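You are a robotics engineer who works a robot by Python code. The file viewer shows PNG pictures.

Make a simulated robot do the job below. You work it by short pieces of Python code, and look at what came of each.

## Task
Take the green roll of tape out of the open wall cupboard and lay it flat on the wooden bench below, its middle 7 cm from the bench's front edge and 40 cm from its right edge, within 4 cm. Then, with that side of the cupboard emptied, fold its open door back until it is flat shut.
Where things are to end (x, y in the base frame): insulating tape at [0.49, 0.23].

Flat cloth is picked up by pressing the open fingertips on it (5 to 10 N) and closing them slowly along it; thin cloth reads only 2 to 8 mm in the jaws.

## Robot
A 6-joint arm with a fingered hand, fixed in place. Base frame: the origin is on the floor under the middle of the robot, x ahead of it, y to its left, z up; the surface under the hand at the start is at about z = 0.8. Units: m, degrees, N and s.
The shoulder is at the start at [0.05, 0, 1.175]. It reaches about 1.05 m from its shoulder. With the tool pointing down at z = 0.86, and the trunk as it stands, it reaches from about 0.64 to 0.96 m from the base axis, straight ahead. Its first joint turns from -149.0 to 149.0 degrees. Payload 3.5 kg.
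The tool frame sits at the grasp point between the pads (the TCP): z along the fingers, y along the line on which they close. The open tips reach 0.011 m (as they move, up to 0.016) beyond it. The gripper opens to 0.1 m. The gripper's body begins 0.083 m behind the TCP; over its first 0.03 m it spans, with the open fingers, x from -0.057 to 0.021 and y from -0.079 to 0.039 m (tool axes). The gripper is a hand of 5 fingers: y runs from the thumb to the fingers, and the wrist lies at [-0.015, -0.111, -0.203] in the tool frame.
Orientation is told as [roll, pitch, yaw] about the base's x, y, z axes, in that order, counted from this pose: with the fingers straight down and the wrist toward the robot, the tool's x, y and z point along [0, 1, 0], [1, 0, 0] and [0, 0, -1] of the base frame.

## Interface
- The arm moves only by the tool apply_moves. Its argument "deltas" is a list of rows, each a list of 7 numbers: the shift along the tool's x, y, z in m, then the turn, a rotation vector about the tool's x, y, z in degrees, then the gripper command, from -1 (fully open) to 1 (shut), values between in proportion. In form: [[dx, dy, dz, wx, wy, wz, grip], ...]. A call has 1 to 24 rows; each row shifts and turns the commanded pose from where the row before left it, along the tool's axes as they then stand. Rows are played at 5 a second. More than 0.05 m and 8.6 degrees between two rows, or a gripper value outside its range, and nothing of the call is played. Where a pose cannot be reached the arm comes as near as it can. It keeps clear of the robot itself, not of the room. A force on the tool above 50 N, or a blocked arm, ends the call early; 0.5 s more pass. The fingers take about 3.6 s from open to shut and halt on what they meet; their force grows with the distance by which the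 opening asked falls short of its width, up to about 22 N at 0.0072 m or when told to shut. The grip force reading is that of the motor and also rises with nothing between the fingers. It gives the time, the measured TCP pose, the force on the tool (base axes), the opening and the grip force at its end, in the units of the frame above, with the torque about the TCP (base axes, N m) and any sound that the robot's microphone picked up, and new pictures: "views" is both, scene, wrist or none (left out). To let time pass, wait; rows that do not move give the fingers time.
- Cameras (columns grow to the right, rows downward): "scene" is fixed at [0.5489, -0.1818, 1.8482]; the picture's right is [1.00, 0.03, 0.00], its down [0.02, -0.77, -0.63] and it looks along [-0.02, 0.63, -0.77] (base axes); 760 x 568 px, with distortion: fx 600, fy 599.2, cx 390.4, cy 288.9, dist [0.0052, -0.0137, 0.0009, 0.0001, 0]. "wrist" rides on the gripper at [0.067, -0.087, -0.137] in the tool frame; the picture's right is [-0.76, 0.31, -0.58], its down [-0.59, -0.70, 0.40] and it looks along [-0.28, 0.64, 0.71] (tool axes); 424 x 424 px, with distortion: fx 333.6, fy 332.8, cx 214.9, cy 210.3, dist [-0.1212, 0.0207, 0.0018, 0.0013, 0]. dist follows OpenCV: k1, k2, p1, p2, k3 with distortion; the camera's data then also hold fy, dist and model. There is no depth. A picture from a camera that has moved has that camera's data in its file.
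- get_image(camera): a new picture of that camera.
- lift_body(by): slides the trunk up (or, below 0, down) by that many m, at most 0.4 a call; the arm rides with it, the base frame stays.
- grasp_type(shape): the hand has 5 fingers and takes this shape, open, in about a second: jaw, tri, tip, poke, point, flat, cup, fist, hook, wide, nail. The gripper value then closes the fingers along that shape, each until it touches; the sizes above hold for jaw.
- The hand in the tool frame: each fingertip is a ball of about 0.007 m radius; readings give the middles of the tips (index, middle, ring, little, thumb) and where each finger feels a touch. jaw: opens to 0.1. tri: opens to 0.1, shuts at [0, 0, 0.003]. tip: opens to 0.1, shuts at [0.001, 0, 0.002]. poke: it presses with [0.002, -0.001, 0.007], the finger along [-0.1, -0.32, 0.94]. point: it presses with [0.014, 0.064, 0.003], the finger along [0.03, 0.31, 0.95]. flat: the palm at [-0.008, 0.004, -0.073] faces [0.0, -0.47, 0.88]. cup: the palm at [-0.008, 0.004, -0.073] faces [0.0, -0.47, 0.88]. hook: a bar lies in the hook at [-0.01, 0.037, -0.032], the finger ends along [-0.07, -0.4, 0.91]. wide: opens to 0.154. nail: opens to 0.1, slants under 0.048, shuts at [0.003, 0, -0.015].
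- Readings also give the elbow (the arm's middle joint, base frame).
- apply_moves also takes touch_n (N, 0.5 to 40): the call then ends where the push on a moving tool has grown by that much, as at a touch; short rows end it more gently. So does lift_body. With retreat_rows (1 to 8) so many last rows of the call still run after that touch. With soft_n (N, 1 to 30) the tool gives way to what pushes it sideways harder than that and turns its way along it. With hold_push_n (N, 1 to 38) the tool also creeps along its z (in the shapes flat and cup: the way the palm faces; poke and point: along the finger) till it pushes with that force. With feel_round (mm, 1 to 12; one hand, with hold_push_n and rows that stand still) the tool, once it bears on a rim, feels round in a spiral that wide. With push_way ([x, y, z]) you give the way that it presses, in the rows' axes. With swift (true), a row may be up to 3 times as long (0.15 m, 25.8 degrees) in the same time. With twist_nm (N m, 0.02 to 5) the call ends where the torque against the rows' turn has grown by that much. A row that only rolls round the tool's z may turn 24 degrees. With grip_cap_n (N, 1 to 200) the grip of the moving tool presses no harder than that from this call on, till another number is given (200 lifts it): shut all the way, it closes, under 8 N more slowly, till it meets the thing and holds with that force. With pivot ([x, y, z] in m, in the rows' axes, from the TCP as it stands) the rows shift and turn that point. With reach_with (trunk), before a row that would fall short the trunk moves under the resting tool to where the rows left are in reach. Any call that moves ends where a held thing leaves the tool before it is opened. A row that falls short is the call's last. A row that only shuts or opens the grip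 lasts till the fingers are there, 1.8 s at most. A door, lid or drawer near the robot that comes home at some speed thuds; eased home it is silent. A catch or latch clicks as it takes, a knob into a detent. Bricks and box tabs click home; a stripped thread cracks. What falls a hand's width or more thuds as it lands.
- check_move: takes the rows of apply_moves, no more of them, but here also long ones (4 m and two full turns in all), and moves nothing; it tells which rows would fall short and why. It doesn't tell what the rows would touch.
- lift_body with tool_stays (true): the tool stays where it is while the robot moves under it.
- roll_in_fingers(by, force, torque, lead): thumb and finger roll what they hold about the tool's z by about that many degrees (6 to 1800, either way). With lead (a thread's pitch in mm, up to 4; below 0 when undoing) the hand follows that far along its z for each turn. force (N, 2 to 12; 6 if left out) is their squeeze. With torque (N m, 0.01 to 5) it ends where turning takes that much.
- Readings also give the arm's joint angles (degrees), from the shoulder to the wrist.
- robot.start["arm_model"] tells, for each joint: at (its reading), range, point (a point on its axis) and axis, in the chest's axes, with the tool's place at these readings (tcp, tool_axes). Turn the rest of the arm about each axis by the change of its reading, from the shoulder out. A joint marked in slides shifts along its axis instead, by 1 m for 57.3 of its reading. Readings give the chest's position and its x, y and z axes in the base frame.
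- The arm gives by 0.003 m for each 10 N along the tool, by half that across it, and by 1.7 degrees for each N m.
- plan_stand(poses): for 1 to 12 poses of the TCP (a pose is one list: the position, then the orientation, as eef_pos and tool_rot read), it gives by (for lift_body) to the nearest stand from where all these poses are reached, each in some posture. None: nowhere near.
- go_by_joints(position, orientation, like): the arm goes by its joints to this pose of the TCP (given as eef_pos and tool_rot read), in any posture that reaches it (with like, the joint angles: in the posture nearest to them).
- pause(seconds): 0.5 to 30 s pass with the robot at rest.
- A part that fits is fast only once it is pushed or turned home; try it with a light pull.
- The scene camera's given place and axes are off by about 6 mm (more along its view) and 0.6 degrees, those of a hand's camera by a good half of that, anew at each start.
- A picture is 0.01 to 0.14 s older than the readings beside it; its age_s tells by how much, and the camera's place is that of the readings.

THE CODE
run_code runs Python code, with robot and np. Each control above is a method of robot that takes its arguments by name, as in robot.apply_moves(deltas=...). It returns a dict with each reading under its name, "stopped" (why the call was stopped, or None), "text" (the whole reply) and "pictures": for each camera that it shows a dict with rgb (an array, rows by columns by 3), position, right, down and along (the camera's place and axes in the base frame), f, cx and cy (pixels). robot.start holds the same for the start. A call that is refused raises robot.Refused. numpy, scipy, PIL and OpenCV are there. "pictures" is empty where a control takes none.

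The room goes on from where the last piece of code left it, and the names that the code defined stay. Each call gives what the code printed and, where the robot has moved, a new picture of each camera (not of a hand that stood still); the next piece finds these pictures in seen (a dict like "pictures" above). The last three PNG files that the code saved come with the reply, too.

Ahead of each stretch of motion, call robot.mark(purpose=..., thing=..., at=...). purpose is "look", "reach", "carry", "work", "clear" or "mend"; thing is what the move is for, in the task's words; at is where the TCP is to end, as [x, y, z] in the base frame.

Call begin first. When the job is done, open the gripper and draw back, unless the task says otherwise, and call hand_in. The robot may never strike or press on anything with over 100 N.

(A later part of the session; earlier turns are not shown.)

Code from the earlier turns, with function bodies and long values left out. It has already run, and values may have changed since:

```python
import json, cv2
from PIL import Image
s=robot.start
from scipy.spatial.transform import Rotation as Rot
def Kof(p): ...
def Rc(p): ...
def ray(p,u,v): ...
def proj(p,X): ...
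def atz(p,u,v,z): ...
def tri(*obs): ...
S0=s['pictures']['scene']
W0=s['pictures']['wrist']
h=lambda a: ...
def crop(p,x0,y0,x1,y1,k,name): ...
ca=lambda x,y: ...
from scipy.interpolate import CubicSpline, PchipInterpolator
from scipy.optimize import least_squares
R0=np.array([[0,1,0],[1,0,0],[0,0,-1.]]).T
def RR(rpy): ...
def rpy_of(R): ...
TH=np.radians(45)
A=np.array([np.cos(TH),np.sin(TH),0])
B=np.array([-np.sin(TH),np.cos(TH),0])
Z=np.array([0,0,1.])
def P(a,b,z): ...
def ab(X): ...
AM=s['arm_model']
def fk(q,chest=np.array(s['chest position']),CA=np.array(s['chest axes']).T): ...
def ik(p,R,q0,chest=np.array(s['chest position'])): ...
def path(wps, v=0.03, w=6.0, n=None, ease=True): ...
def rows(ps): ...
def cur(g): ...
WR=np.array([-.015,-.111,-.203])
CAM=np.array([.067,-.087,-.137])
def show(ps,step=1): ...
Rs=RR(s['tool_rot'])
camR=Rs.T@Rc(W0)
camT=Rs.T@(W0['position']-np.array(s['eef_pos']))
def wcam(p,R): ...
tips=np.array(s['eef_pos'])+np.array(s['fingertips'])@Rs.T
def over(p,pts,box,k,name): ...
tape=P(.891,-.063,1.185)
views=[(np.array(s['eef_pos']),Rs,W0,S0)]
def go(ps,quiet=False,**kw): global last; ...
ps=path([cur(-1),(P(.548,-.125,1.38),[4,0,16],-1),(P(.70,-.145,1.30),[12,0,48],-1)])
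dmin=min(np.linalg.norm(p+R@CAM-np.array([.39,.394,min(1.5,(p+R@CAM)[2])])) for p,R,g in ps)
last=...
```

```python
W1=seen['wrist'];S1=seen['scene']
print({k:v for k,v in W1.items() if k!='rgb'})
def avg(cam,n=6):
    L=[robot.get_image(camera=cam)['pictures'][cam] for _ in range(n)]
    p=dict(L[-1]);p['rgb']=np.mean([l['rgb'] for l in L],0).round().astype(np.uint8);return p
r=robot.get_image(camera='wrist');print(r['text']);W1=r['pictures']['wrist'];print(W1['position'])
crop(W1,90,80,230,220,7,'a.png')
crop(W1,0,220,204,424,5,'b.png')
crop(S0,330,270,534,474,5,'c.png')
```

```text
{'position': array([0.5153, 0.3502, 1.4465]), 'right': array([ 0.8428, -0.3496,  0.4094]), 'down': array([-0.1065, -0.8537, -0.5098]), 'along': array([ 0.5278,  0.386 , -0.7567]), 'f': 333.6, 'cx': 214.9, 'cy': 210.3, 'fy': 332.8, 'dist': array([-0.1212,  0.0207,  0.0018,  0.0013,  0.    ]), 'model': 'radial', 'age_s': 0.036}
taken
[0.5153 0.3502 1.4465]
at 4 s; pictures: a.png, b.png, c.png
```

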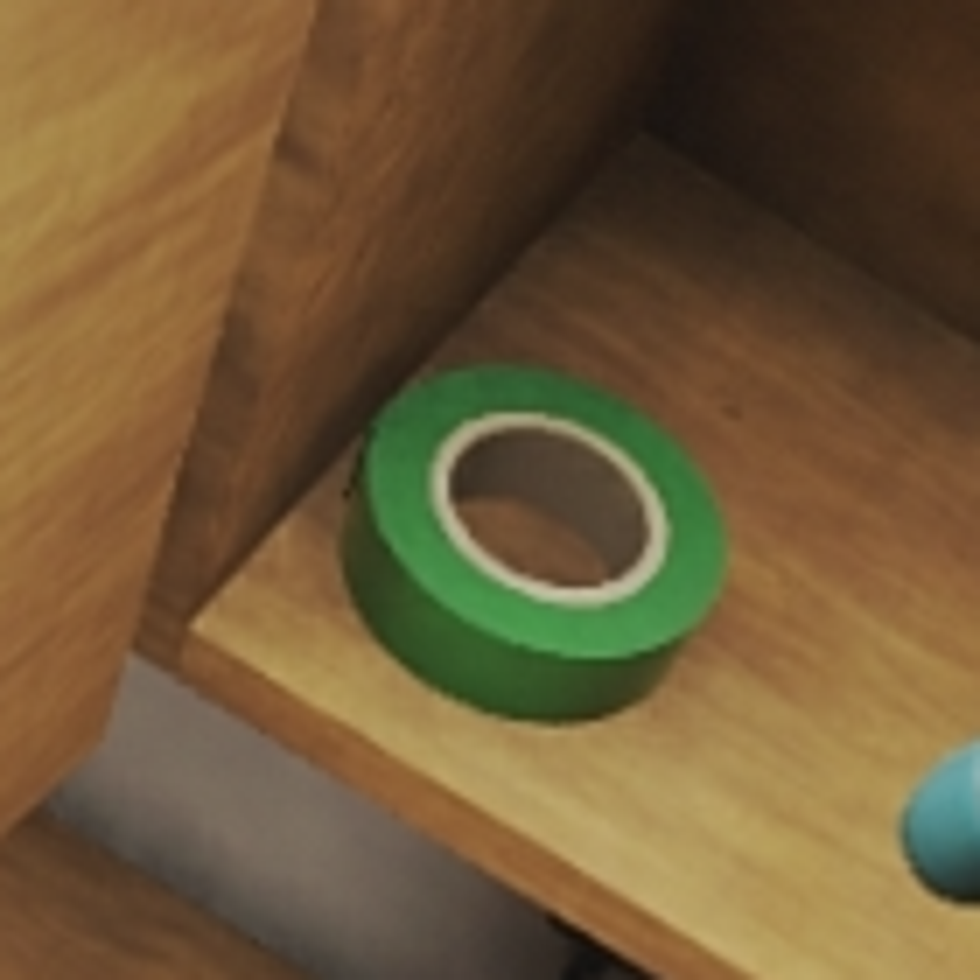

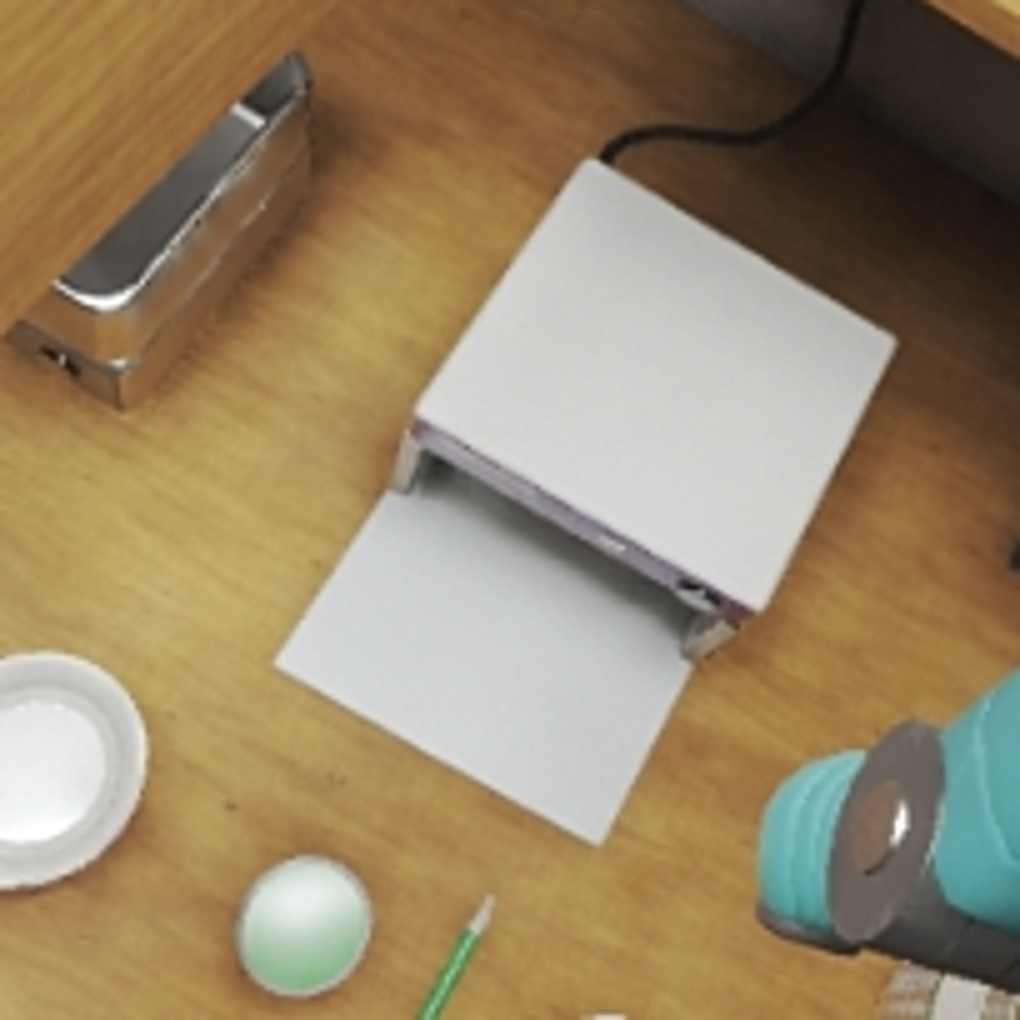

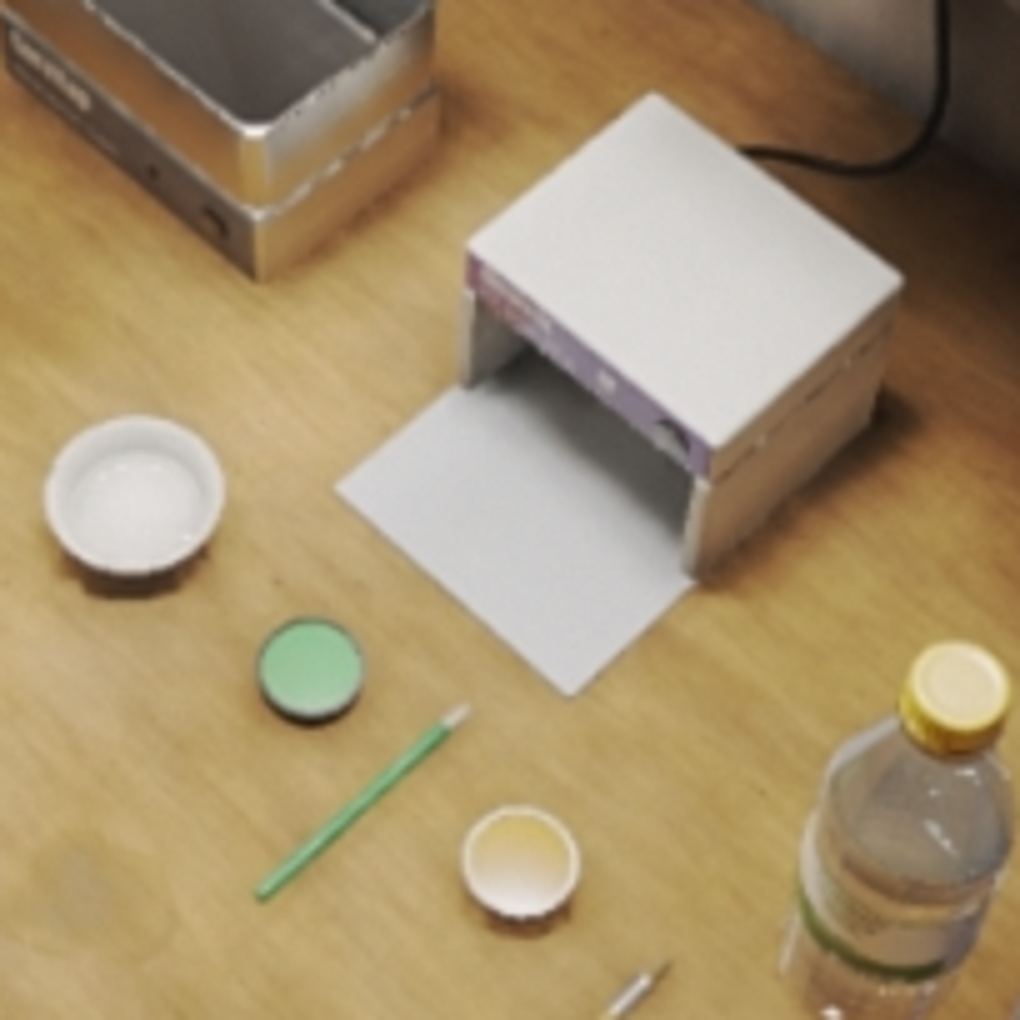

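```python
def cc(x0,y0,k): return lambda x,y:(x0+(x+.5)/k-.5,y0+(y+.5)/k-.5)
wa=cc(90,80,7);wb=cc(0,220,5);sc=cc(330,270,5);H=cc(0,0,2);sb=cc(230,0,4)
CAMS={'S':S0,'W0':W0,'W1':W1}
OBS={
'tape':{'S':ca(357,335),'W1':wa(550,508)},
'FL':{'S':ca(143,403),'W1':wa(190,628)},
'BL':{'S':ca(535,128),'W1':wa(640,128)},
'hb':{'S':ca(88,465),'W1':wa(103,742)},
'u1':{'S':sc(653,91),'W1':wb(590,157)},
'u2':{'S':sc(904,279),'W1':wb(898,341)},
'u3':{'S':sc(716,449),'W1':wb(760,612)},
'u4':{'S':sc(467,246),'W1':wb(415,413)},
'p1':{'S':sc(334,487),'W1':wb(274,662)},
'p2':{'S':sc(569,696),'W1':wb(599,846)},
'gl':{'S':sc(311,668),'W1':wb(304,925)},
'gtip':{'S':sc(469,707),'W1':wb(492,897)},
'bath':{'S':sc(258,281),'W1':wb(122,408)},
'bowl':{'S':sc(135,494),'W1':wb(22,768),'W0':H(22,608)},
'brush':{'S':H(827,1023),'W0':H(298,648)},
'ycup':{'S':sc(520,861),'W0':H(226,562)},
'gbrush':{'S':sc(260,897),'W0':H(188,643)},
'dto':{'S':sb(93,265),'W0':H(620,185)},
'dti':{'S':sb(124,285),'W0':H(686,203)},
'dbi':{'S':sb(291,1141),'W0':H(88,646)},
}
def adj(p,x):
    c=dict(p);M=Rc(p);c['position']=p['position']+M@x[:3];M=M@Rot.from_rotvec(x[3:]).as_matrix()
    c.update(right=M[:,0],down=M[:,1],along=M[:,2]);return c
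def BA():
    names=list(OBS);X0=np.array([tri(*[(CAMS[c],*uv) for c,uv in OBS[n].items()])[0] for n in names])
    def cams(x): return {c:adj(p,x[:6] if c[0]=='S' else x[6:12]) for c,p in CAMS.items()}
    def f(x):
        C=cams(x);X=dict(zip(names,x[12:].reshape(-1,3)))
        r=[x[:3]/[.004,.004,.007],x[3:6]/np.radians(.45),x[6:9]/[.002,.002,.004],x[9:12]/np.radians(.25)]
        for n in names:
            for c,uv in OBS[n].items(): r.append((proj(C[c],X[n])[0]-uv)/(3 if (n[:2]=='dt' and c!='S') else .7))
        r.append([(X['FL'][2]-X['BL'][2])/.001,(X['p1'][2]-X['p2'][2])/.001]);r.append((X['dti']-X['dbi'])[:2]/.002)
        r.append([(X['u1'][2]-X[k][2])/.001 for k in('u2','u3','u4')]);r.append([(X['gtip'][2]-X[k][2])/.002 for k in('brush','gbrush')])
        return np.concatenate(r)
    o=least_squares(f,np.r_[np.zeros(12),X0.ravel()],loss='soft_l1',x_scale=.01);x=o.x
    cov=np.linalg.inv(o.jac.T@o.jac);sd=np.sqrt(np.diag(cov))[12:].reshape(-1,3)
    print('cost',o.cost,x[:3],np.degrees(x[3:6]),x[6:9],np.degrees(x[9:12]))
    X=dict(zip(names,x[12:].reshape(-1,3)))
    for i,n in enumerate(names): print(n,X[n],ab(X[n]),'raw',ab(X0[i]),'sd',sd[i])
    return x,cams(x),X
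xb,C,X=BA()
zt=X['tape'][2]
for uv in [wa(366,455),wa(729,560),wa(490,364),wa(590,659)]:
    q=atz(C['W1'],*uv,zt);print(ab(q),np.linalg.norm(q-X['tape']))
```

```text
cost 4.208379690280253 [ 0.0008  0.0006 -0.0001] [-0.9077 -0.0783  0.3224] [-0.0005 -0.0001 -0.0021] [-0.0471 -0.0366 -0.0971]
tape [0.6749 0.5706 1.1743] [ 0.8807 -0.0738  1.1743] raw [ 0.8664 -0.0775  1.2   ] sd [0.0029 0.0044 0.0059]
FL [0.6176 0.5644 1.1541] [ 0.8358 -0.0376  1.1541] raw [ 0.8133 -0.0493  1.1937] sd [0.0022 0.0042 0.0062]
BL [0.7381 0.6865 1.154 ] [ 1.0073 -0.0365  1.154 ] raw [ 0.9983 -0.0378  1.1724] sd [0.0037 0.0058 0.0062]
hb [0.6027 0.5508 1.1438] [ 0.8157 -0.0367  1.1438] raw [ 0.794  -0.049   1.1853] sd [0.0022 0.0045 0.007 ]
u1 [0.6685 0.5738 0.8972] [ 0.8784 -0.067   0.8972] raw [ 0.8585 -0.0742  0.9503] sd [0.0024 0.0027 0.0066]
u2 [0.7599 0.4831 0.8973] [ 0.879  -0.1957  0.8973] raw [ 0.8675 -0.1928  0.9355] sd [0.003  0.0025 0.0067]
u3 [0.6832 0.4062 0.8971] [ 0.7703 -0.1959  0.8971] raw [ 0.7654 -0.1927  0.9312] sd [0.0024 0.0022 0.0066]
u4 [0.5923 0.4963 0.8971] [ 0.7698 -0.0679  0.8971] raw [ 0.7603 -0.0733  0.9427] sd [0.0019 0.0022 0.0067]
p1 [0.542  0.4476 0.7954] [ 0.6998 -0.0668  0.7954] raw [ 0.6963 -0.071   0.8419] sd [0.0019 0.0022 0.0072]
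p2 [0.6341 0.3559 0.7954] [ 0.7    -0.1967  0.7954] raw [ 0.6986 -0.1935  0.8344] sd [0.0022 0.0024 0.0072]
gl [0.5346 0.3619 0.8029] [ 0.6339 -0.1221  0.8029] raw [ 0.6352 -0.1223  0.8421] sd [0.0019 0.0024 0.0073]
gtip [0.5954 0.3514 0.7938] [ 0.6695 -0.1725  0.7938] raw [ 0.6695 -0.1703  0.8323] sd [0.002  0.0023 0.0065]
bath [0.5072 0.5485 0.7949] [0.7465 0.0292 0.7949] raw [0.7364 0.0153 0.8543] sd [0.0019 0.0033 0.0094]
bowl [0.4612 0.4327 0.8114] [ 0.6321 -0.0202  0.8114] raw [ 0.6327 -0.0217  0.8432] sd [0.0019 0.0017 0.0067]
brush [0.5762 0.1602 0.7942] [ 0.5208 -0.2941  0.7942] raw [ 0.5259 -0.286   0.8182] sd [0.0023 0.0033 0.0066]
ycup [0.6134 0.2843 0.8042] [ 0.6347 -0.2327  0.8042] raw [ 0.6366 -0.2257  0.83  ] sd [0.0022 0.0027 0.0069]
gbrush [0.5181 0.2732 0.7935] [ 0.5595 -0.1732  0.7935] raw [ 0.5635 -0.1676  0.8196] sd [0.0022 0.0027 0.0066]
dto [0.3885 0.3932 1.497 ] [0.5528 0.0033 1.497 ] raw [0.5528 0.0085 1.5021] sd [0.002  0.0016 0.0025]
dti [0.3983 0.3836 1.4972] [ 0.5529 -0.0104  1.4972] raw [ 0.5532 -0.0048  1.5019] sd [0.0019 0.0016 0.0025]
dbi [0.3984 0.3845 1.1363] [ 0.5536 -0.0098  1.1363] raw [ 0.5551 -0.0087  1.1551] sd [0.0016 0.0015 0.0038]
[ 0.8684 -0.0455  1.1743] 0.03077321653899155
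[ 0.8924 -0.1027  1.1743] 0.031207385158239658
[ 0.9016 -0.0508  1.1743] 0.031026371429170613
[ 0.857  -0.0934  1.1743] 0.030792741129049984
at 4 s; pictures: none, as the robot has not moved
```

```python
S1a=adj(S1,xb[:6]);p1=np.array(last['eef_pos']);R1=RR(last['tool_rot'])
cp=p1+R1@CAM;al=W1['along']
over(S1a,[(cp,.003),(cp,.02),(cp-al*.03,.003),(p1+R1@WR,.045)]+[(p1+R1@np.array(t),.007) for t in last['fingertips']],(320,80,520,260),5,'a.png')
S0a=C['S'];p0=np.array(s['eef_pos']);cp=p0+Rs@CAM
over(S0a,[(cp,.003),(cp,.02),(cp-W0['along']*.03,.003)]+[(t,.007) for t in tips],(130,0,350,220),5,'b.png')
```

```text
at 4 s; pictures: a.png, b.png
```

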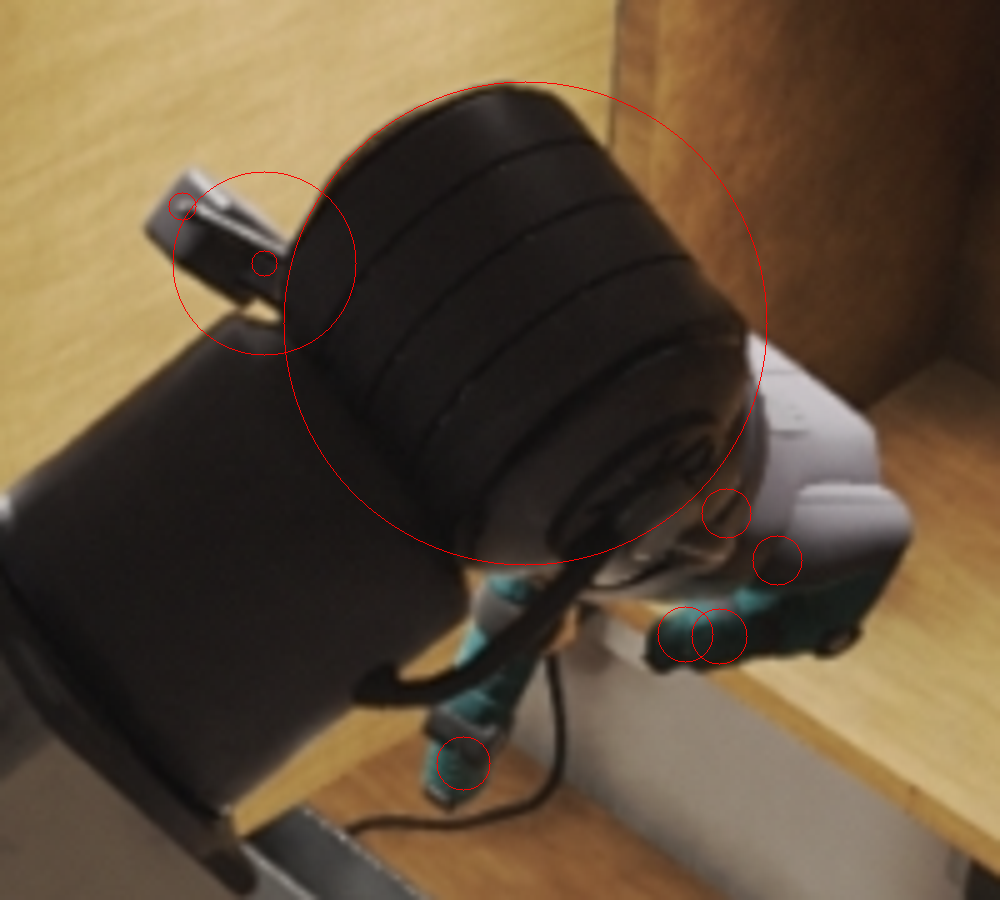

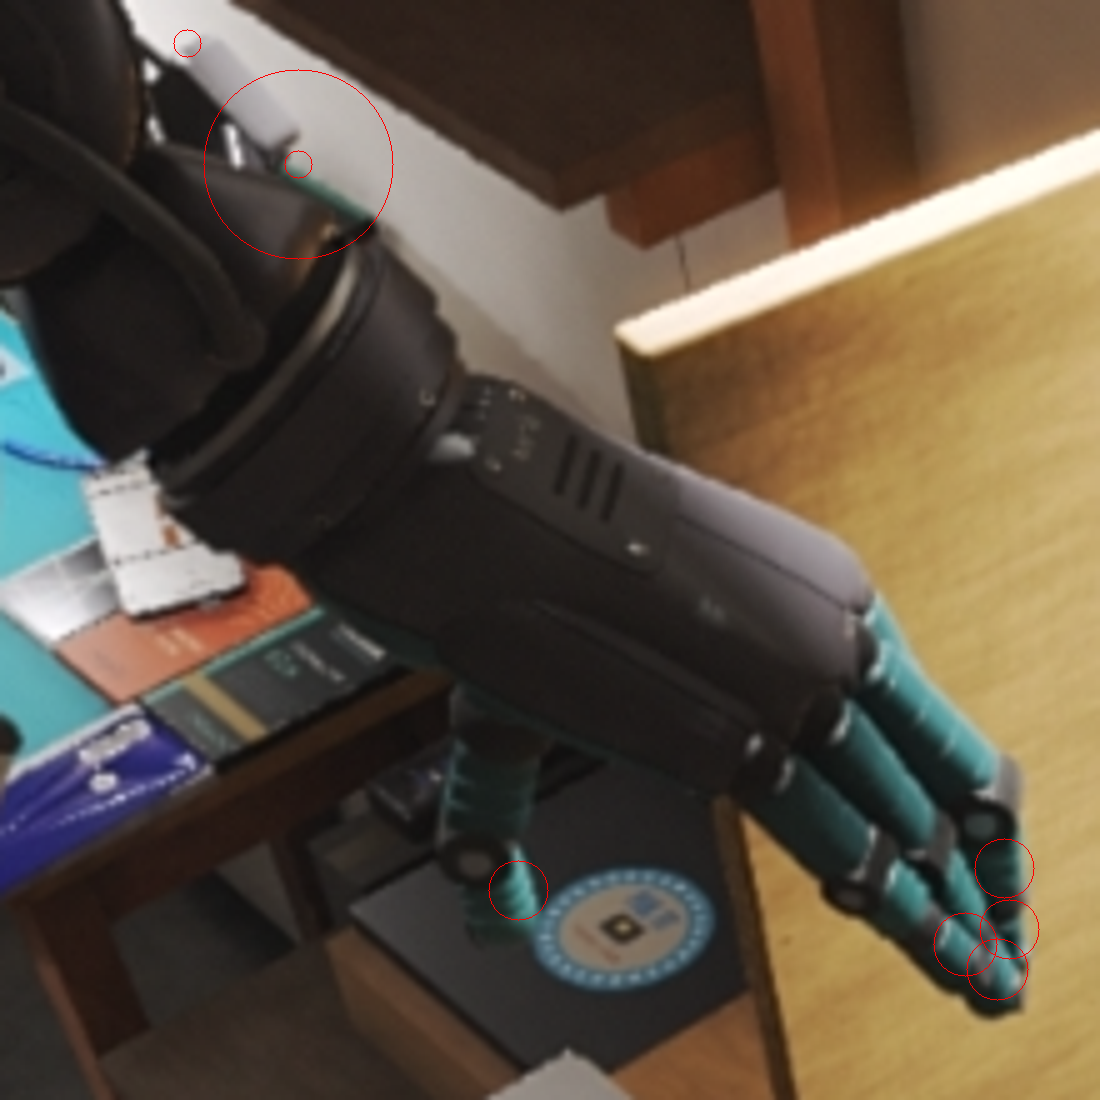

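```python
ps=path([cur(-1),(P(.80,-.112,1.255),[12,0,56],-.8),(P(.872,-.083,1.212),[12,0,60],-.68)])
show(ps,2);print(robot.check_move(deltas=rows(ps))['text'])
robot.mark(purpose='reach',thing='green roll of tape',at=list(map(float,P(.881,-.074,1.171))))
go(ps)
W2=robot.get_image(camera='wrist')['pictures']['wrist']
crop(W2,50,120,300,370,4,'a.png')
print(proj(adj(W2,xb[6:12]),[X['tape'],X['FL'],X['BL']]))
```

```text
0 tcp [ 0.701 -0.151  1.298] cam [ 0.612 -0.117  1.446] wr [ 0.593 -0.212  1.494] [-27. 119.  -0.  11.  21. -86. -12.]
2 tcp [ 0.728 -0.14   1.288] cam [ 0.638 -0.111  1.436] wr [ 0.623 -0.207  1.484] [-29. 117.  -0.  12.  22. -85. -13.]
4 tcp [ 0.769 -0.124  1.27 ] cam [ 0.677 -0.101  1.418] wr [ 0.668 -0.197  1.466] [-31. 114.  -0.  13.  23. -83. -16.]
6 tcp [ 0.809 -0.109  1.25 ] cam [ 0.716 -0.09   1.398] wr [ 0.711 -0.186  1.446] [-32. 111.  -0.  15.  24. -81. -17.]
8 tcp [ 0.847 -0.093  1.228] cam [ 0.754 -0.078  1.376] wr [ 0.753 -0.175  1.423] [-34. 109.  -0.  17.  24. -79. -19.]
10 tcp [ 0.872 -0.083  1.212] cam [ 0.778 -0.07   1.36 ] wr [ 0.78  -0.167  1.407] [-35. 107.  -0.  18.  25. -77. -20.]
every row is in reach
fingertips at the last pose, as now bent (base frame): [[0.692, 0.611, 1.215], [0.707, 0.605, 1.207], [0.692, 0.53, 1.247], [0.701, 0.524, 1.253], [0.643, 0.509, 1.21]]
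time_s: 7.5
eef_pos: [0.671, 0.5587, 1.213]
tool_rot: [12.1, 0.1, 59.9]
wrist_force: [0.2, 0.1, 0.4]
ft_torque: [0.03, -0.01, -0.05]
width: 0.0848
grip_force: 0.0
shape: tri
fingertips: [[0.0079, 0.048, 0.0022], [-0.0094, 0.0487, 0.0032], [-0.0229, -0.0174, -0.0412], [-0.0329, -0.0159, -0.0488], [-0.0002, -0.05, 0.0027]]
joint angles: [-35.1, 107.3, 0.0, 17.6, 24.5, -77.1, -19.7]
elbow: [0.5878, 0.3793, 1.3804]
joints allow a turn about the tool's z of: [70.0, -20.0]
trunk travel left (down, up): [-0.67, 0.04]
chest position: [-0.0, 0.0023, 1.1741]
chest axes: [[1.0, 0.0, 0.0005], [0.0, 1.0, -0.0017], [-0.0005, 0.0017, 1.0]]
[[188.142  280.1042]
 [ 90.4797 301.7209]
 [228.4745 167.4202]]
at 8 s; pictures: scene, wrist, a.png
```

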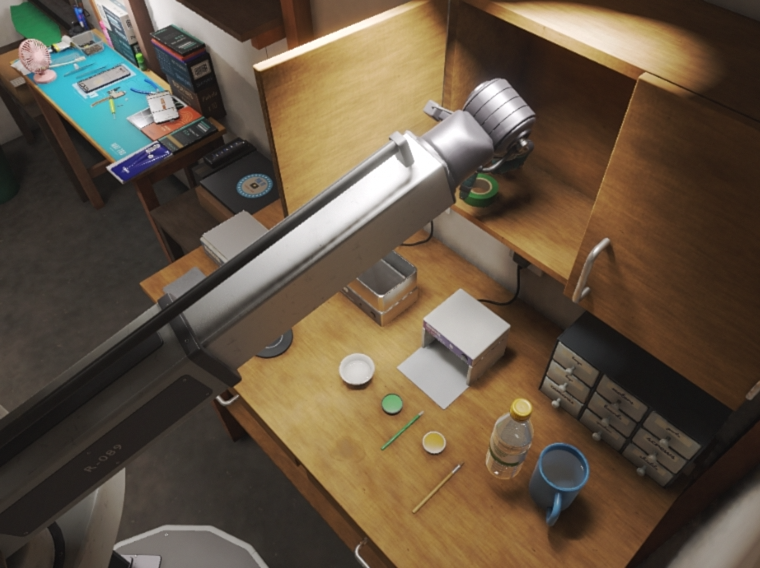

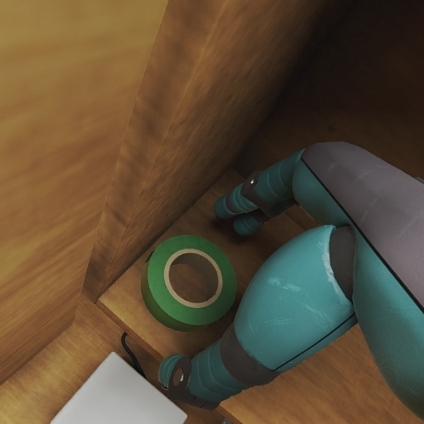

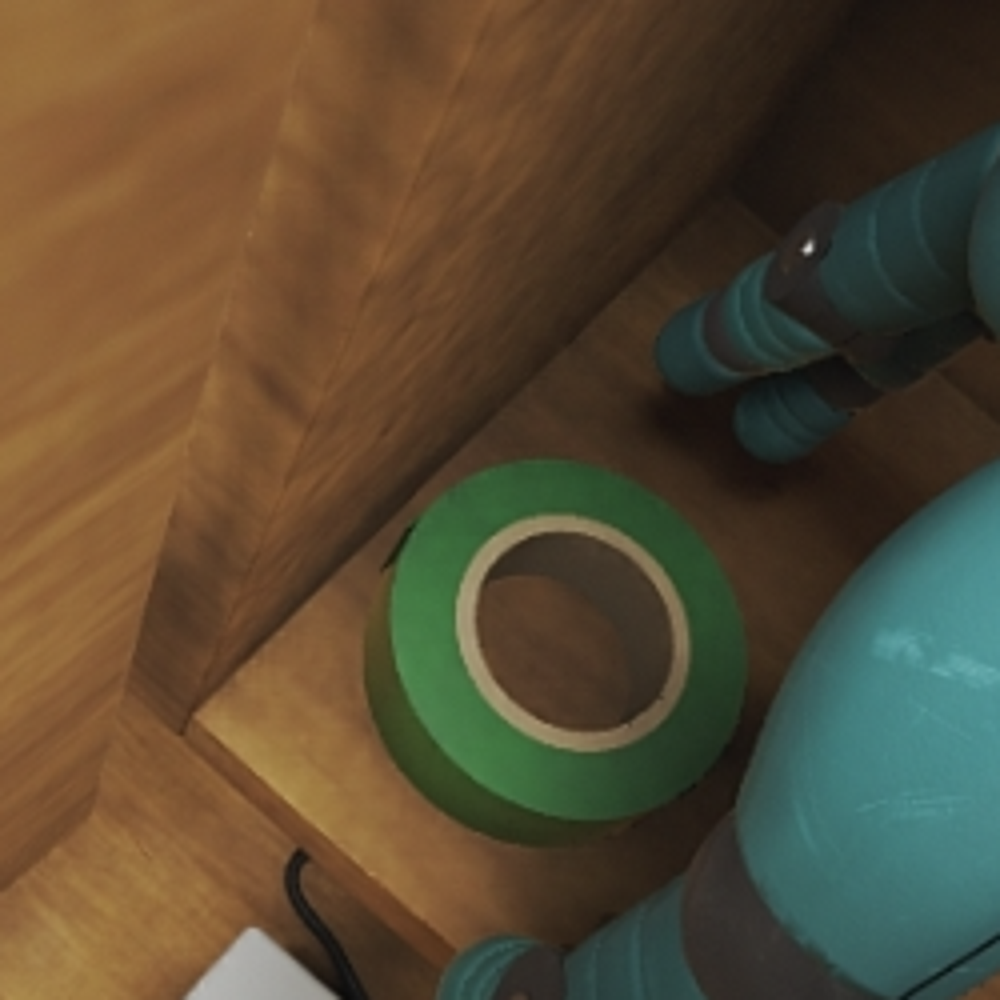

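```python
w2=cc(50,120,4);CAMS['W2']=W2
def ringcentre(p,pa,guess,z):
    # unwarp onto the plane z, fit the circle between pale core and green tape
    g=np.array(guess,float);g[2]=z
    from scipy.ndimage import map_coordinates
    im=p['rgb'].astype(float)
    for it in range(3):
        pts=[]
        for an in np.linspace(0,2*np.pi,48,endpoint=False):
            rr=np.linspace(.0165,.025,60);Q=g+np.outer(rr,[np.cos(an),np.sin(an),0]);uv=proj(pa,Q)
            v=map_coordinates(im[...,0],[uv[:,1],uv[:,0]],order=3);i=np.argmin(np.gradient(v));pts.append(Q[i,:2])
        pts=np.array(pts);o=least_squares(lambda x:np.linalg.norm(pts-x[:2],axis=1)-x[2],np.r_[g[:2],.02],loss='soft_l1',f_scale=.0003).x;g[:2]=o[:2]
    return tuple(proj(pa,g)[0]),o[2],g
OBS['tape']['W2']=w2(574,633);OBS['FL']['W2']=w2(193,716);OBS['BL']['W2']=w2(727,188);OBS['u1']['W2']=w2(252,925);OBS['hb']['W2']=w2(92,810)
xb,C,X=BA()
for c in('S','W1','W2'):
    uv,r_,g=ringcentre(CAMS[c],C[c],atz(C[c],*OBS['tape'][c],X['tape'][2]),X['tape'][2]);print(c,OBS['tape'][c],uv,r_,ab(g));OBS['tape'][c]=uv
xb,C,X=BA()
for n in('tape','FL','BL'): 
    q,e=tri(*[(CAMS[c],*OBS[n][c]) for c in('W1','W2')]);print(n,ab(q),e)
```

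```text
cost 11.727436176963797 [ 0.0006  0.0029 -0.0029] [-0.7048  0.0718  0.725 ] [-0.0022 -0.0029 -0.004 ] [-0.2463  0.4614  0.1436]
tape [0.6795 0.5747 1.1719] [ 0.8869 -0.0741  1.1719] raw [ 0.8721 -0.075   1.195 ] sd [0.0026 0.0029 0.0053]
FL [0.6215 0.5693 1.1508] [ 0.8421 -0.0369  1.1508] raw [ 0.8307 -0.0411  1.1754] sd [0.0021 0.0028 0.0053]
BL [0.7452 0.6931 1.1509] [ 1.0171 -0.0368  1.1509] raw [ 0.9925 -0.0401  1.1751] sd [0.003  0.0036 0.0054]
hb [0.6072 0.5586 1.1365] [ 0.8243 -0.0344  1.1365] raw [ 0.8151 -0.0382  1.1604] sd [0.0021 0.0026 0.0051]
u1 [0.6719 0.5747 0.8974] [ 0.8815 -0.0687  0.8974] raw [ 0.8702 -0.0692  0.9336] sd [0.0023 0.0026 0.0062]
u2 [0.7628 0.4829 0.8974] [ 0.8809 -0.1979  0.8974] raw [ 0.8675 -0.1928  0.9355] sd [0.003  0.003  0.0063]
u3 [0.6851 0.4063 0.8972] [ 0.7717 -0.1971  0.8972] raw [ 0.7654 -0.1927  0.9312] sd [0.0026 0.0028 0.0063]
u4 [0.5945 0.4975 0.8973] [ 0.7722 -0.0686  0.8973] raw [ 0.7603 -0.0733  0.9427] sd [0.0023 0.0026 0.0063]
p1 [0.5438 0.4487 0.7966] [ 0.7018 -0.0672  0.7966] raw [ 0.6963 -0.071   0.8419] sd [0.0024 0.0026 0.0074]
p2 [0.6353 0.3559 0.7966] [ 0.7009 -0.1975  0.7966] raw [ 0.6986 -0.1935  0.8344] sd [0.0027 0.0029 0.0073]
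gl [0.5356 0.3629 0.8039] [ 0.6354 -0.1221  0.8039] raw [ 0.6352 -0.1223  0.8421] sd [0.0024 0.0027 0.0076]
gtip [0.5962 0.3513 0.7979] [ 0.67   -0.1732  0.7979] raw [ 0.6695 -0.1703  0.8323] sd [0.0025 0.0027 0.0069]
bath [0.5098 0.5496 0.7972] [0.7491 0.0281 0.7972] raw [0.7364 0.0153 0.8543] sd [0.0023 0.0035 0.0094]
bowl [0.4633 0.4327 0.8162] [ 0.6336 -0.0216  0.8162] raw [ 0.6327 -0.0217  0.8432] sd [0.0024 0.0023 0.0075]
brush [0.5762 0.1591 0.7988] [ 0.5199 -0.2949  0.7988] raw [ 0.5259 -0.286   0.8182] sd [0.0028 0.0035 0.007 ]
ycup [0.614  0.2824 0.8096] [ 0.6339 -0.2345  0.8096] raw [ 0.6366 -0.2257  0.83  ] sd [0.0026 0.0029 0.0071]
gbrush [0.519  0.2723 0.798 ] [ 0.5595 -0.1744  0.798 ] raw [ 0.5635 -0.1676  0.8196] sd [0.0028 0.0028 0.0069]
dto [0.3907 0.3954 1.498 ] [0.5559 0.0033 1.498 ] raw [0.5528 0.0085 1.5021] sd [0.0023 0.002  0.0038]
dti [0.4006 0.3854 1.4984] [ 0.5558 -0.0107  1.4984] raw [ 0.5532 -0.0048  1.5019] sd [0.0022 0.002  0.0038]
dbi [0.4    0.3858 1.1375] [ 0.5556 -0.0101  1.1375] raw [ 0.5551 -0.0087  1.1551] sd [0.0022 0.0018 0.0047]
S (479.0833333333333, 185.41666666666666) (np.float64(479.09610312894944), np.float64(185.4280056596158)) 0.020980741921815923 [ 0.8875 -0.074   1.1719]
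W1 (168.14285714285714, 152.14285714285714) (np.float64(168.27270784603817), np.float64(151.8398686413623)) 0.0205806733034441 [ 0.8868 -0.0735  1.1719]
W2 (193.125, 277.875) (np.float64(193.71824932490227), np.float64(276.5564284221349)) 0.020580781918435345 [ 0.888  -0.074   1.1719]
cost 11.704805014928308 [ 0.0007  0.0029 -0.0031] [-0.6914  0.0677  0.7075] [-0.0024 -0.0028 -0.0045] [-0.2203  0.4968  0.1397]
tape [0.68   0.5756 1.1717] [ 0.8878 -0.0738  1.1717] raw [ 0.8729 -0.0748  1.1946] sd [0.0026 0.003  0.0053]
FL [0.6213 0.5691 1.1514] [ 0.8417 -0.0369  1.1514] raw [ 0.8307 -0.0411  1.1754] sd [0.0022 0.0028 0.0053]
BL [0.745  0.6929 1.1514] [ 1.0167 -0.0368  1.1514] raw [ 0.9925 -0.0401  1.1751] sd [0.003  0.0037 0.0054]
hb [0.607  0.5584 1.1371] [ 0.824  -0.0344  1.1371] raw [ 0.8151 -0.0382  1.1604] sd [0.0021 0.0026 0.0052]
u1 [0.6718 0.5747 0.8979] [ 0.8814 -0.0687  0.8979] raw [ 0.8702 -0.0692  0.9336] sd [0.0024 0.0026 0.0063]
u2 [0.7627 0.4829 0.898 ] [ 0.8808 -0.1979  0.898 ] raw [ 0.8675 -0.1928  0.9355] sd [0.003  0.003  0.0063]
u3 [0.685  0.4062 0.8978] [ 0.7716 -0.1971  0.8978] raw [ 0.7654 -0.1927  0.9312] sd [0.0027 0.0028 0.0063]
u4 [0.5945 0.4975 0.8979] [ 0.7721 -0.0686  0.8979] raw [ 0.7603 -0.0733  0.9427] sd [0.0023 0.0026 0.0063]
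p1 [0.5438 0.4487 0.7971] [ 0.7018 -0.0673  0.7971] raw [ 0.6963 -0.071   0.8419] sd [0.0024 0.0026 0.0074]
p2 [0.6353 0.356  0.7971] [ 0.7009 -0.1975  0.7971] raw [ 0.6986 -0.1935  0.8344] sd [0.0027 0.0029 0.0074]
gl [0.5356 0.363  0.8043] [ 0.6354 -0.1221  0.8043] raw [ 0.6352 -0.1223  0.8421] sd [0.0024 0.0027 0.0077]
gtip [0.5963 0.3513 0.7984] [ 0.67   -0.1732  0.7984] raw [ 0.6695 -0.1703  0.8323] sd [0.0025 0.0027 0.0069]
bath [0.5098 0.5495 0.7977] [0.7491 0.0281 0.7977] raw [0.7364 0.0153 0.8543] sd [0.0023 0.0035 0.0095]
bowl [0.4633 0.4327 0.8167] [ 0.6336 -0.0216  0.8167] raw [ 0.6327 -0.0217  0.8432] sd [0.0024 0.0023 0.0075]
brush [0.5763 0.1591 0.7992] [ 0.52   -0.295   0.7992] raw [ 0.5259 -0.286   0.8182] sd [0.0028 0.0035 0.007 ]
ycup [0.6141 0.2825 0.8101] [ 0.6339 -0.2345  0.8101] raw [ 0.6366 -0.2257  0.83  ] sd [0.0026 0.0029 0.0071]
gbrush [0.5191 0.2724 0.7984] [ 0.5596 -0.1745  0.7984] raw [ 0.5635 -0.1676  0.8196] sd [0.0027 0.0028 0.0069]
dto [0.3906 0.3956 1.4981] [0.5559 0.0035 1.4981] raw [0.5528 0.0085 1.5021] sd [0.0023 0.002  0.0039]
dti [0.4004 0.3856 1.4985] [ 0.5558 -0.0105  1.4985] raw [ 0.5532 -0.0048  1.5019] sd [0.0023 0.0021 0.004 ]
dbi [0.3999 0.3859 1.1376] [ 0.5557 -0.0099  1.1376] raw [ 0.5551 -0.0087  1.1551] sd [0.0022 0.0018 0.0048]
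tape [ 0.8897 -0.0745  1.167 ] [0.0012, 0.0012]
FL [ 0.8439 -0.0375  1.1454] [0.0012, 0.0012]
BL [ 1.0178 -0.0366  1.1473] [0.0011, 0.0011]
at 8 s; pictures: none, as the robot has not moved
```

```python
print(ab(fk(last['joint angles'],np.array(last['chest position']),np.array(last['chest axes']).T)[0]),ab(last['eef_pos']))
ps=path([cur(-.68),(P(.885,-.075,1.192),[11.5,0,59],-.68),(P(.887,-.0745,1.162),[11,0,59],-.68)],v=.008)
show(ps,2);print(robot.check_move(deltas=rows(ps))['text'])
robot.mark(purpose='reach',thing='green roll of tape',at=list(map(float,ps[-1][0])))
go(ps,touch_n=2.5);print(ab(last['eef_pos']))
crop(last['pictures']['wrist'],50,140,300,424,3,'a.png')
```

```text
[ 0.8704 -0.0814  1.2128] [ 0.8695 -0.0794  1.213 ]
0 tcp [ 0.87  -0.079  1.213] cam [ 0.776 -0.066  1.361] wr [ 0.777 -0.163  1.409] [-35. 107.   0.  18.  24. -77. -20.]
2 tcp [ 0.876 -0.077  1.207] cam [ 0.783 -0.063  1.355] wr [ 0.783 -0.16   1.402] [-36. 107.  -0.  18.  24. -76. -19.]
4 tcp [ 0.884 -0.075  1.196] cam [ 0.79  -0.059  1.344] wr [ 0.79  -0.156  1.392] [-36. 106.   0.  18.  23. -75. -19.]
6 tcp [ 0.886 -0.075  1.184] cam [ 0.792 -0.058  1.332] wr [ 0.791 -0.155  1.38 ] [-36. 105.   0.  18.  23. -74. -19.]
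8 tcp [ 0.887 -0.075  1.171] cam [ 0.793 -0.057  1.319] wr [ 0.792 -0.154  1.367] [-36. 104.   0.  18.  23. -73. -20.]
10 tcp [ 0.887 -0.075  1.162] cam [ 0.793 -0.057  1.309] wr [ 0.792 -0.153  1.358] [-36. 104.   0.  18.  23. -73. -20.]
every row is in reach
fingertips at the last pose, as now bent (base frame): [[0.697, 0.621, 1.162], [0.713, 0.613, 1.157], [0.698, 0.545, 1.198], [0.708, 0.54, 1.204], [0.655, 0.533, 1.159]]
time_s: 10.5
eef_pos: [0.6802, 0.5763, 1.1678]
tool_rot: [11.1, -0.4, 59.4]
wrist_force: [0.2, -0.5, 1.8]
ft_torque: [0.02, -0.03, 0.0]
width: 0.0861
grip_force: 0.1
shape: tri
fingertips: [[0.0079, 0.048, 0.0022], [-0.0093, 0.049, 0.0045], [-0.0229, -0.0174, -0.0412], [-0.0329, -0.0159, -0.0488], [-0.0002, -0.05, 0.0027]]
touch: [-, [-0.0136, 0.0527, 0.0112], -, -, -]
joint angles: [-35.9, 103.9, 0.0, 17.7, 23.7, -72.8, -20.5]
elbow: [0.5911, 0.3921, 1.3394]
joints allow a turn about the tool's z of: [70.0, -20.0]
trunk travel left (down, up): [-0.67, 0.04]
chest position: [-0.0001, 0.0022, 1.1741]
chest axes: [[1.0, 0.0, 0.0006], [0.0, 1.0, -0.0016], [-0.0006, 0.0016, 1.0]]
stopped in row 10: the force on the tool changed by as much as was asked; the commanded pose now lies on the row's line, as far along as the tool got
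[ 0.8885 -0.0735  1.1678]
at 11 s; pictures: scene, wrist, a.png
```

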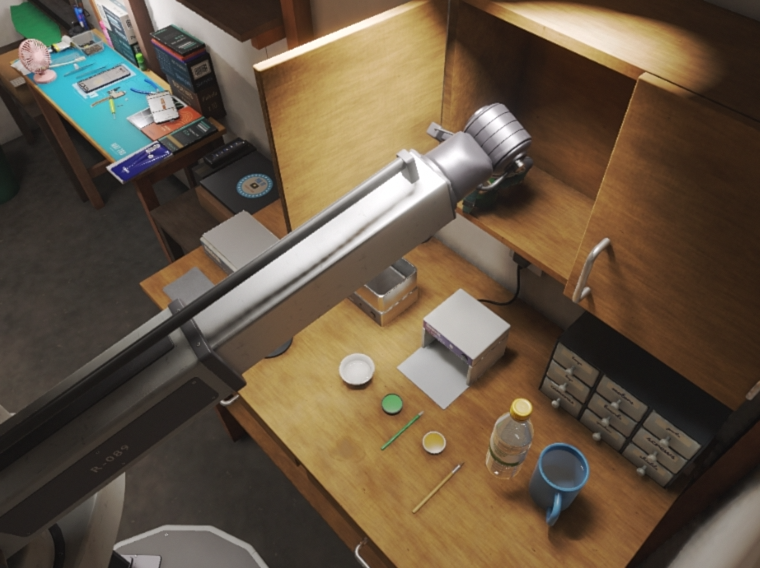

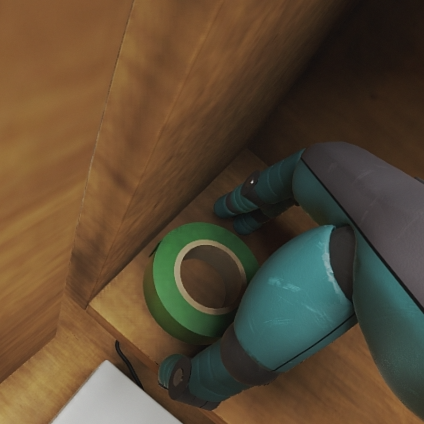

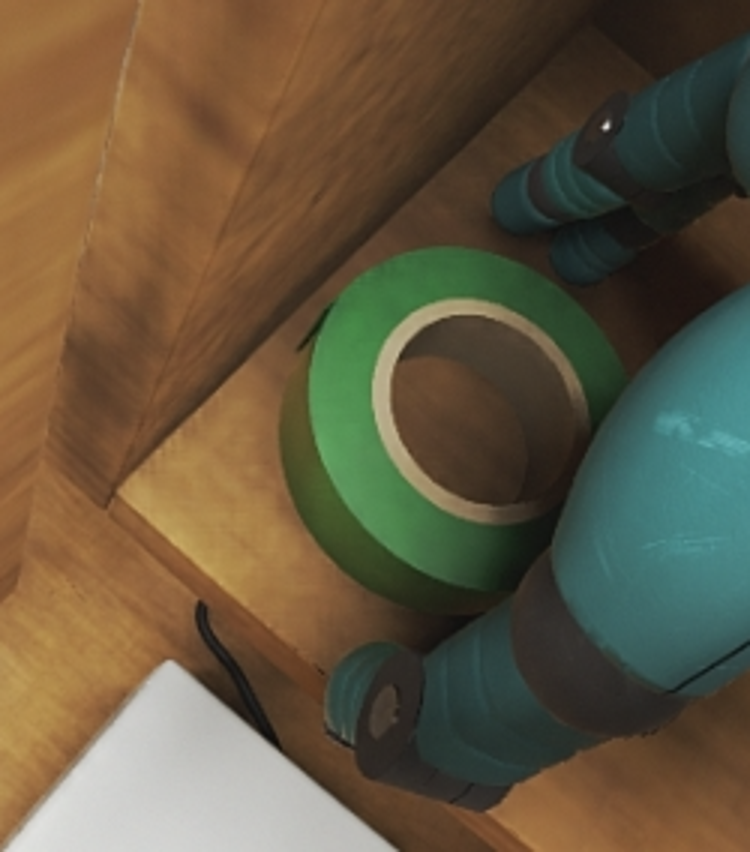

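```python
W3=last['pictures']['wrist'];p3=np.array(last['eef_pos']);R3=RR(last['tool_rot'])
print('touch',ab(p3+R3@np.array([-0.0136,0.0527,0.0112])))
w3=cc(50,140,3)
for c in (W3,adj(W3,xb[6:12])):
    q=atz(c,*w3(481,409),1.1738);print(ab(q),R3.T@(q-[0,0,.0095]-p3), ab(atz(c,*w3(117,492),1.1545)))
```

```text
touch [ 0.9424 -0.0712  1.1546]
[ 0.8837 -0.0755  1.1738] [-0.0014 -0.0051  0.0033] [ 0.8402 -0.0405  1.1545]
[ 0.884  -0.0738  1.1738] [ 0.0001 -0.0044  0.0036] [ 0.8393 -0.0377  1.1545]
at 11 s; pictures: none, as the robot has not moved
```

```python
d=np.array([-.0005,-.004,0])+R3.T@np.array([0,0,.0015])
robot.mark(purpose='reach',thing='green roll of tape',at=list(map(float,p3+R3@d)))
go([[*map(float,d),0,0,0,-.55],[0,0,0,0,0,0,1],[0,0,0,0,0,0,1]],grip_cap_n=10);print(ab(last['eef_pos']))
crop(last['pictures']['wrist'],50,140,300,424,3,'a.png')
```

```text
time_s: 13.0
eef_pos: [0.6795, 0.5719, 1.1692]
tool_rot: [11.1, -0.2, 59.3]
wrist_force: [-0.3, 0.0, 1.0]
mean force: [0.04, -0.33, 0.12]
ft_torque: [-0.03, 0.02, 0.01]
width: 0.0538
grip_force: 10.0
shape: tri
fingertips: [[0.0086, 0.0337, 0.0037], [-0.0092, 0.0312, 0.0043], [-0.0233, -0.02, -0.0492], [-0.031, -0.0173, -0.0583], [0.0001, -0.0365, 0.0027]]
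touch: [[0.0083, 0.0277, 0.0011], [-0.0075, 0.0282, 0.0038], -, -, [0.0009, -0.0316, 0.0039]]
joint angles: [-35.7, 104.0, 0.0, 17.5, 23.8, -73.2, -20.6]
elbow: [0.5914, 0.3907, 1.3396]
joints allow a turn about the tool's z of: [70.0, -20.0]
trunk travel left (down, up): [-0.67, 0.04]
chest position: [-0.0, 0.0023, 1.1741]
chest axes: [[1.0, 0.0, 0.0005], [0.0, 1.0, -0.0017], [-0.0005, 0.0017, 1.0]]
[ 0.8849 -0.0761  1.1692]
at 13 s; pictures: scene, wrist, a.png
```

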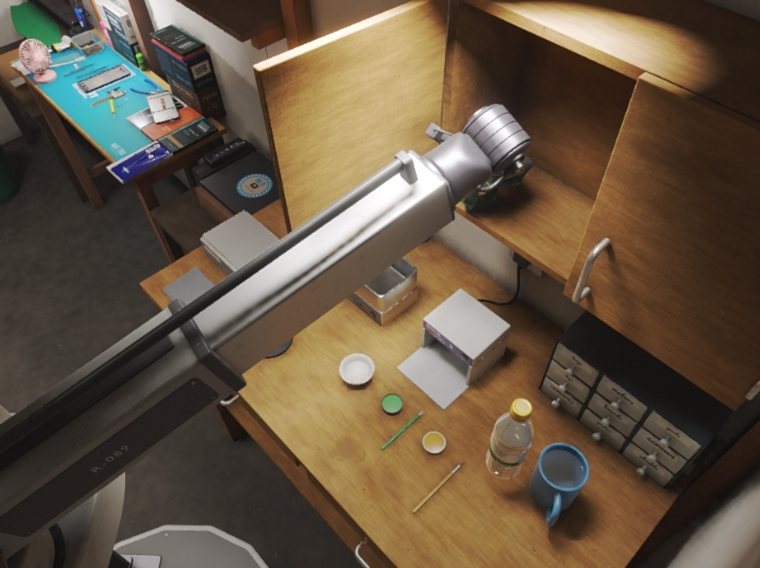

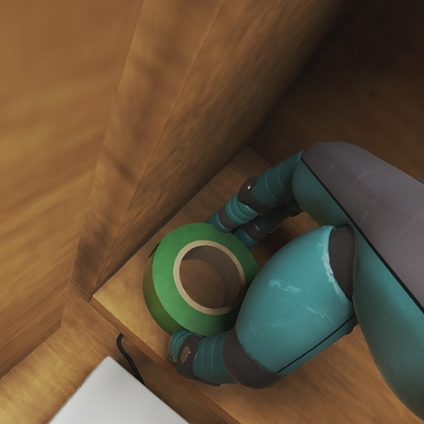

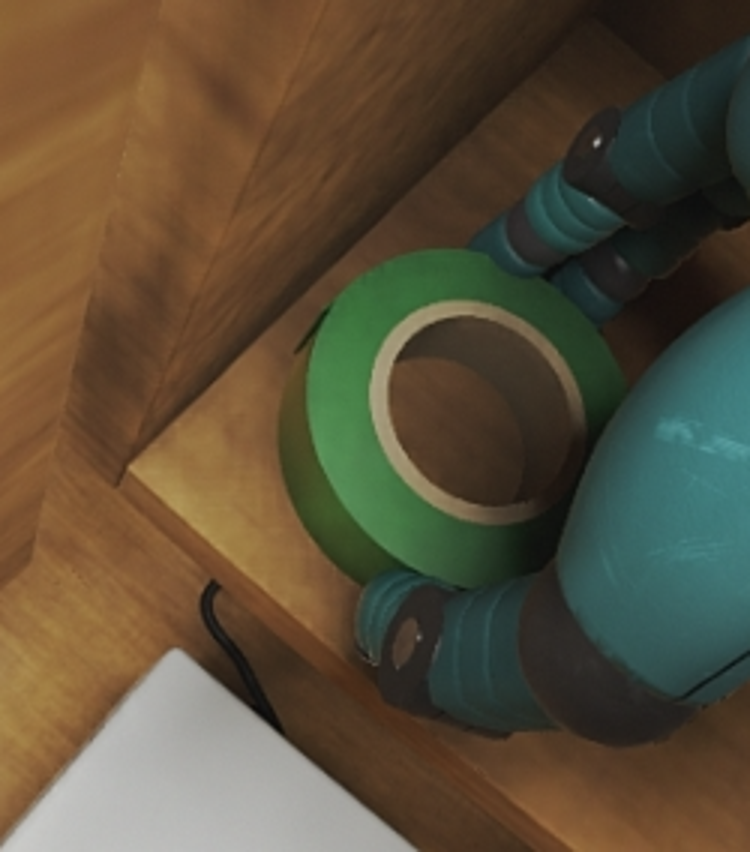

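```python
Wg=last['pictures']['wrist'];pg=np.array(last['eef_pos']);Rg=RR(last['tool_rot'])
T=np.array([.49,.23,0.])
ps=path([cur(1),(P(.878,-.085,1.192),[11.1,-.2,59.5],1),(P(.77,-.13,1.19),[11.1,-.2,64],1),(P(.60,-.172,1.04),[11.1,-.2,82],1),(P(.52,-.182,.91),[11.1,-.2,93],1),(T+[0,.002,.845],[11.1,-.2,95],1)],v=.034)
print(len(ps)-1,max(np.linalg.norm(r[:3]) for r in rows(ps)))
show(ps,2);ck=robot.check_move(deltas=rows(ps))['text'];print(ck)
if ck.startswith('every row is in reach'):
    robot.mark(purpose='carry',thing='green roll of tape',at=[.49,.232,.81])
    go(ps)
    crop(last['pictures']['wrist'],50,140,300,424,3,'a.png')
```

```text
23 0.034769527976608504
0 tcp [ 0.885 -0.076  1.169] cam [ 0.79  -0.06   1.316] wr [ 0.79  -0.156  1.365] [-36. 104.  -0.  18.  23. -73. -20.]
2 tcp [ 0.879 -0.084  1.191] cam [ 0.785 -0.068  1.338] wr [ 0.784 -0.164  1.387] [-35. 106.  -0.  18.  24. -75. -20.]
4 tcp [ 0.845 -0.103  1.192] cam [ 0.75  -0.089  1.339] wr [ 0.752 -0.185  1.388] [-33. 106.  -0.  16.  25. -77. -23.]
6 tcp [ 0.781 -0.127  1.19 ] cam [ 0.685 -0.117  1.337] wr [ 0.692 -0.213  1.386] [-30. 107.  -0.  13.  28. -80. -28.]
8 tcp [ 0.731 -0.142  1.178] cam [ 0.635 -0.138  1.325] wr [ 0.647 -0.233  1.374] [-27. 107.  -0.  11.  31. -83. -33.]
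10 tcp [ 0.684 -0.154  1.141] cam [ 0.588 -0.159  1.288] wr [ 0.608 -0.253  1.337] [-24. 105.  -0.   9.  33. -85. -41.]
12 tcp [ 0.64  -0.165  1.091] cam [ 0.545 -0.177  1.238] wr [ 0.574 -0.269  1.287] [-21. 101.  -0.   7.  36. -86. -49.]
14 tcp [ 0.601 -0.172  1.042] cam [ 0.508 -0.193  1.189] wr [ 0.544 -0.282  1.237] [-19.  96.  -0.   5.  37. -87. -58.]
16 tcp [ 0.563 -0.177  0.994] cam [ 0.472 -0.206  1.141] wr [ 0.516 -0.292  1.19 ] [-17.  92.  -0.   4.  38. -88. -66.]
18 tcp [ 0.531 -0.181  0.942] cam [ 0.442 -0.217  1.089] wr [ 0.493 -0.299  1.138] [-15.  86.  -0.   3.  39. -87. -75.]
20 tcp [ 0.515 -0.182  0.888] cam [ 0.428 -0.222  1.035] wr [ 0.483 -0.302  1.084] [-14.  80.  -0.   3.  39. -85. -81.]
22 tcp [ 0.511 -0.182  0.853] cam [ 0.424 -0.224  1.   ] wr [ 0.48  -0.302  1.049] [-14.  76.  -0.   3.  39. -83. -85.]
23 tcp [ 0.511 -0.182  0.845] cam [ 0.424 -0.224  0.992] wr [ 0.48  -0.303  1.041] [-14.  76.  -0.   3.  39. -82. -85.]
would fall short: row 17, 18, 19 (row 17: the arm would meet the robot's body; short by 0.013 m and 1.0 degrees; another posture of the arm reaches the last pose; with reach_with the robot looks for a place from which the rows are in reach)
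fingertips at the last pose, as now bent (base frame): [[0.475, 0.264, 0.844], [0.493, 0.264, 0.84], [0.522, 0.216, 0.889], [0.531, 0.217, 0.897], [0.49, 0.195, 0.843]]
at 13 s; pictures: scene, wrist
```

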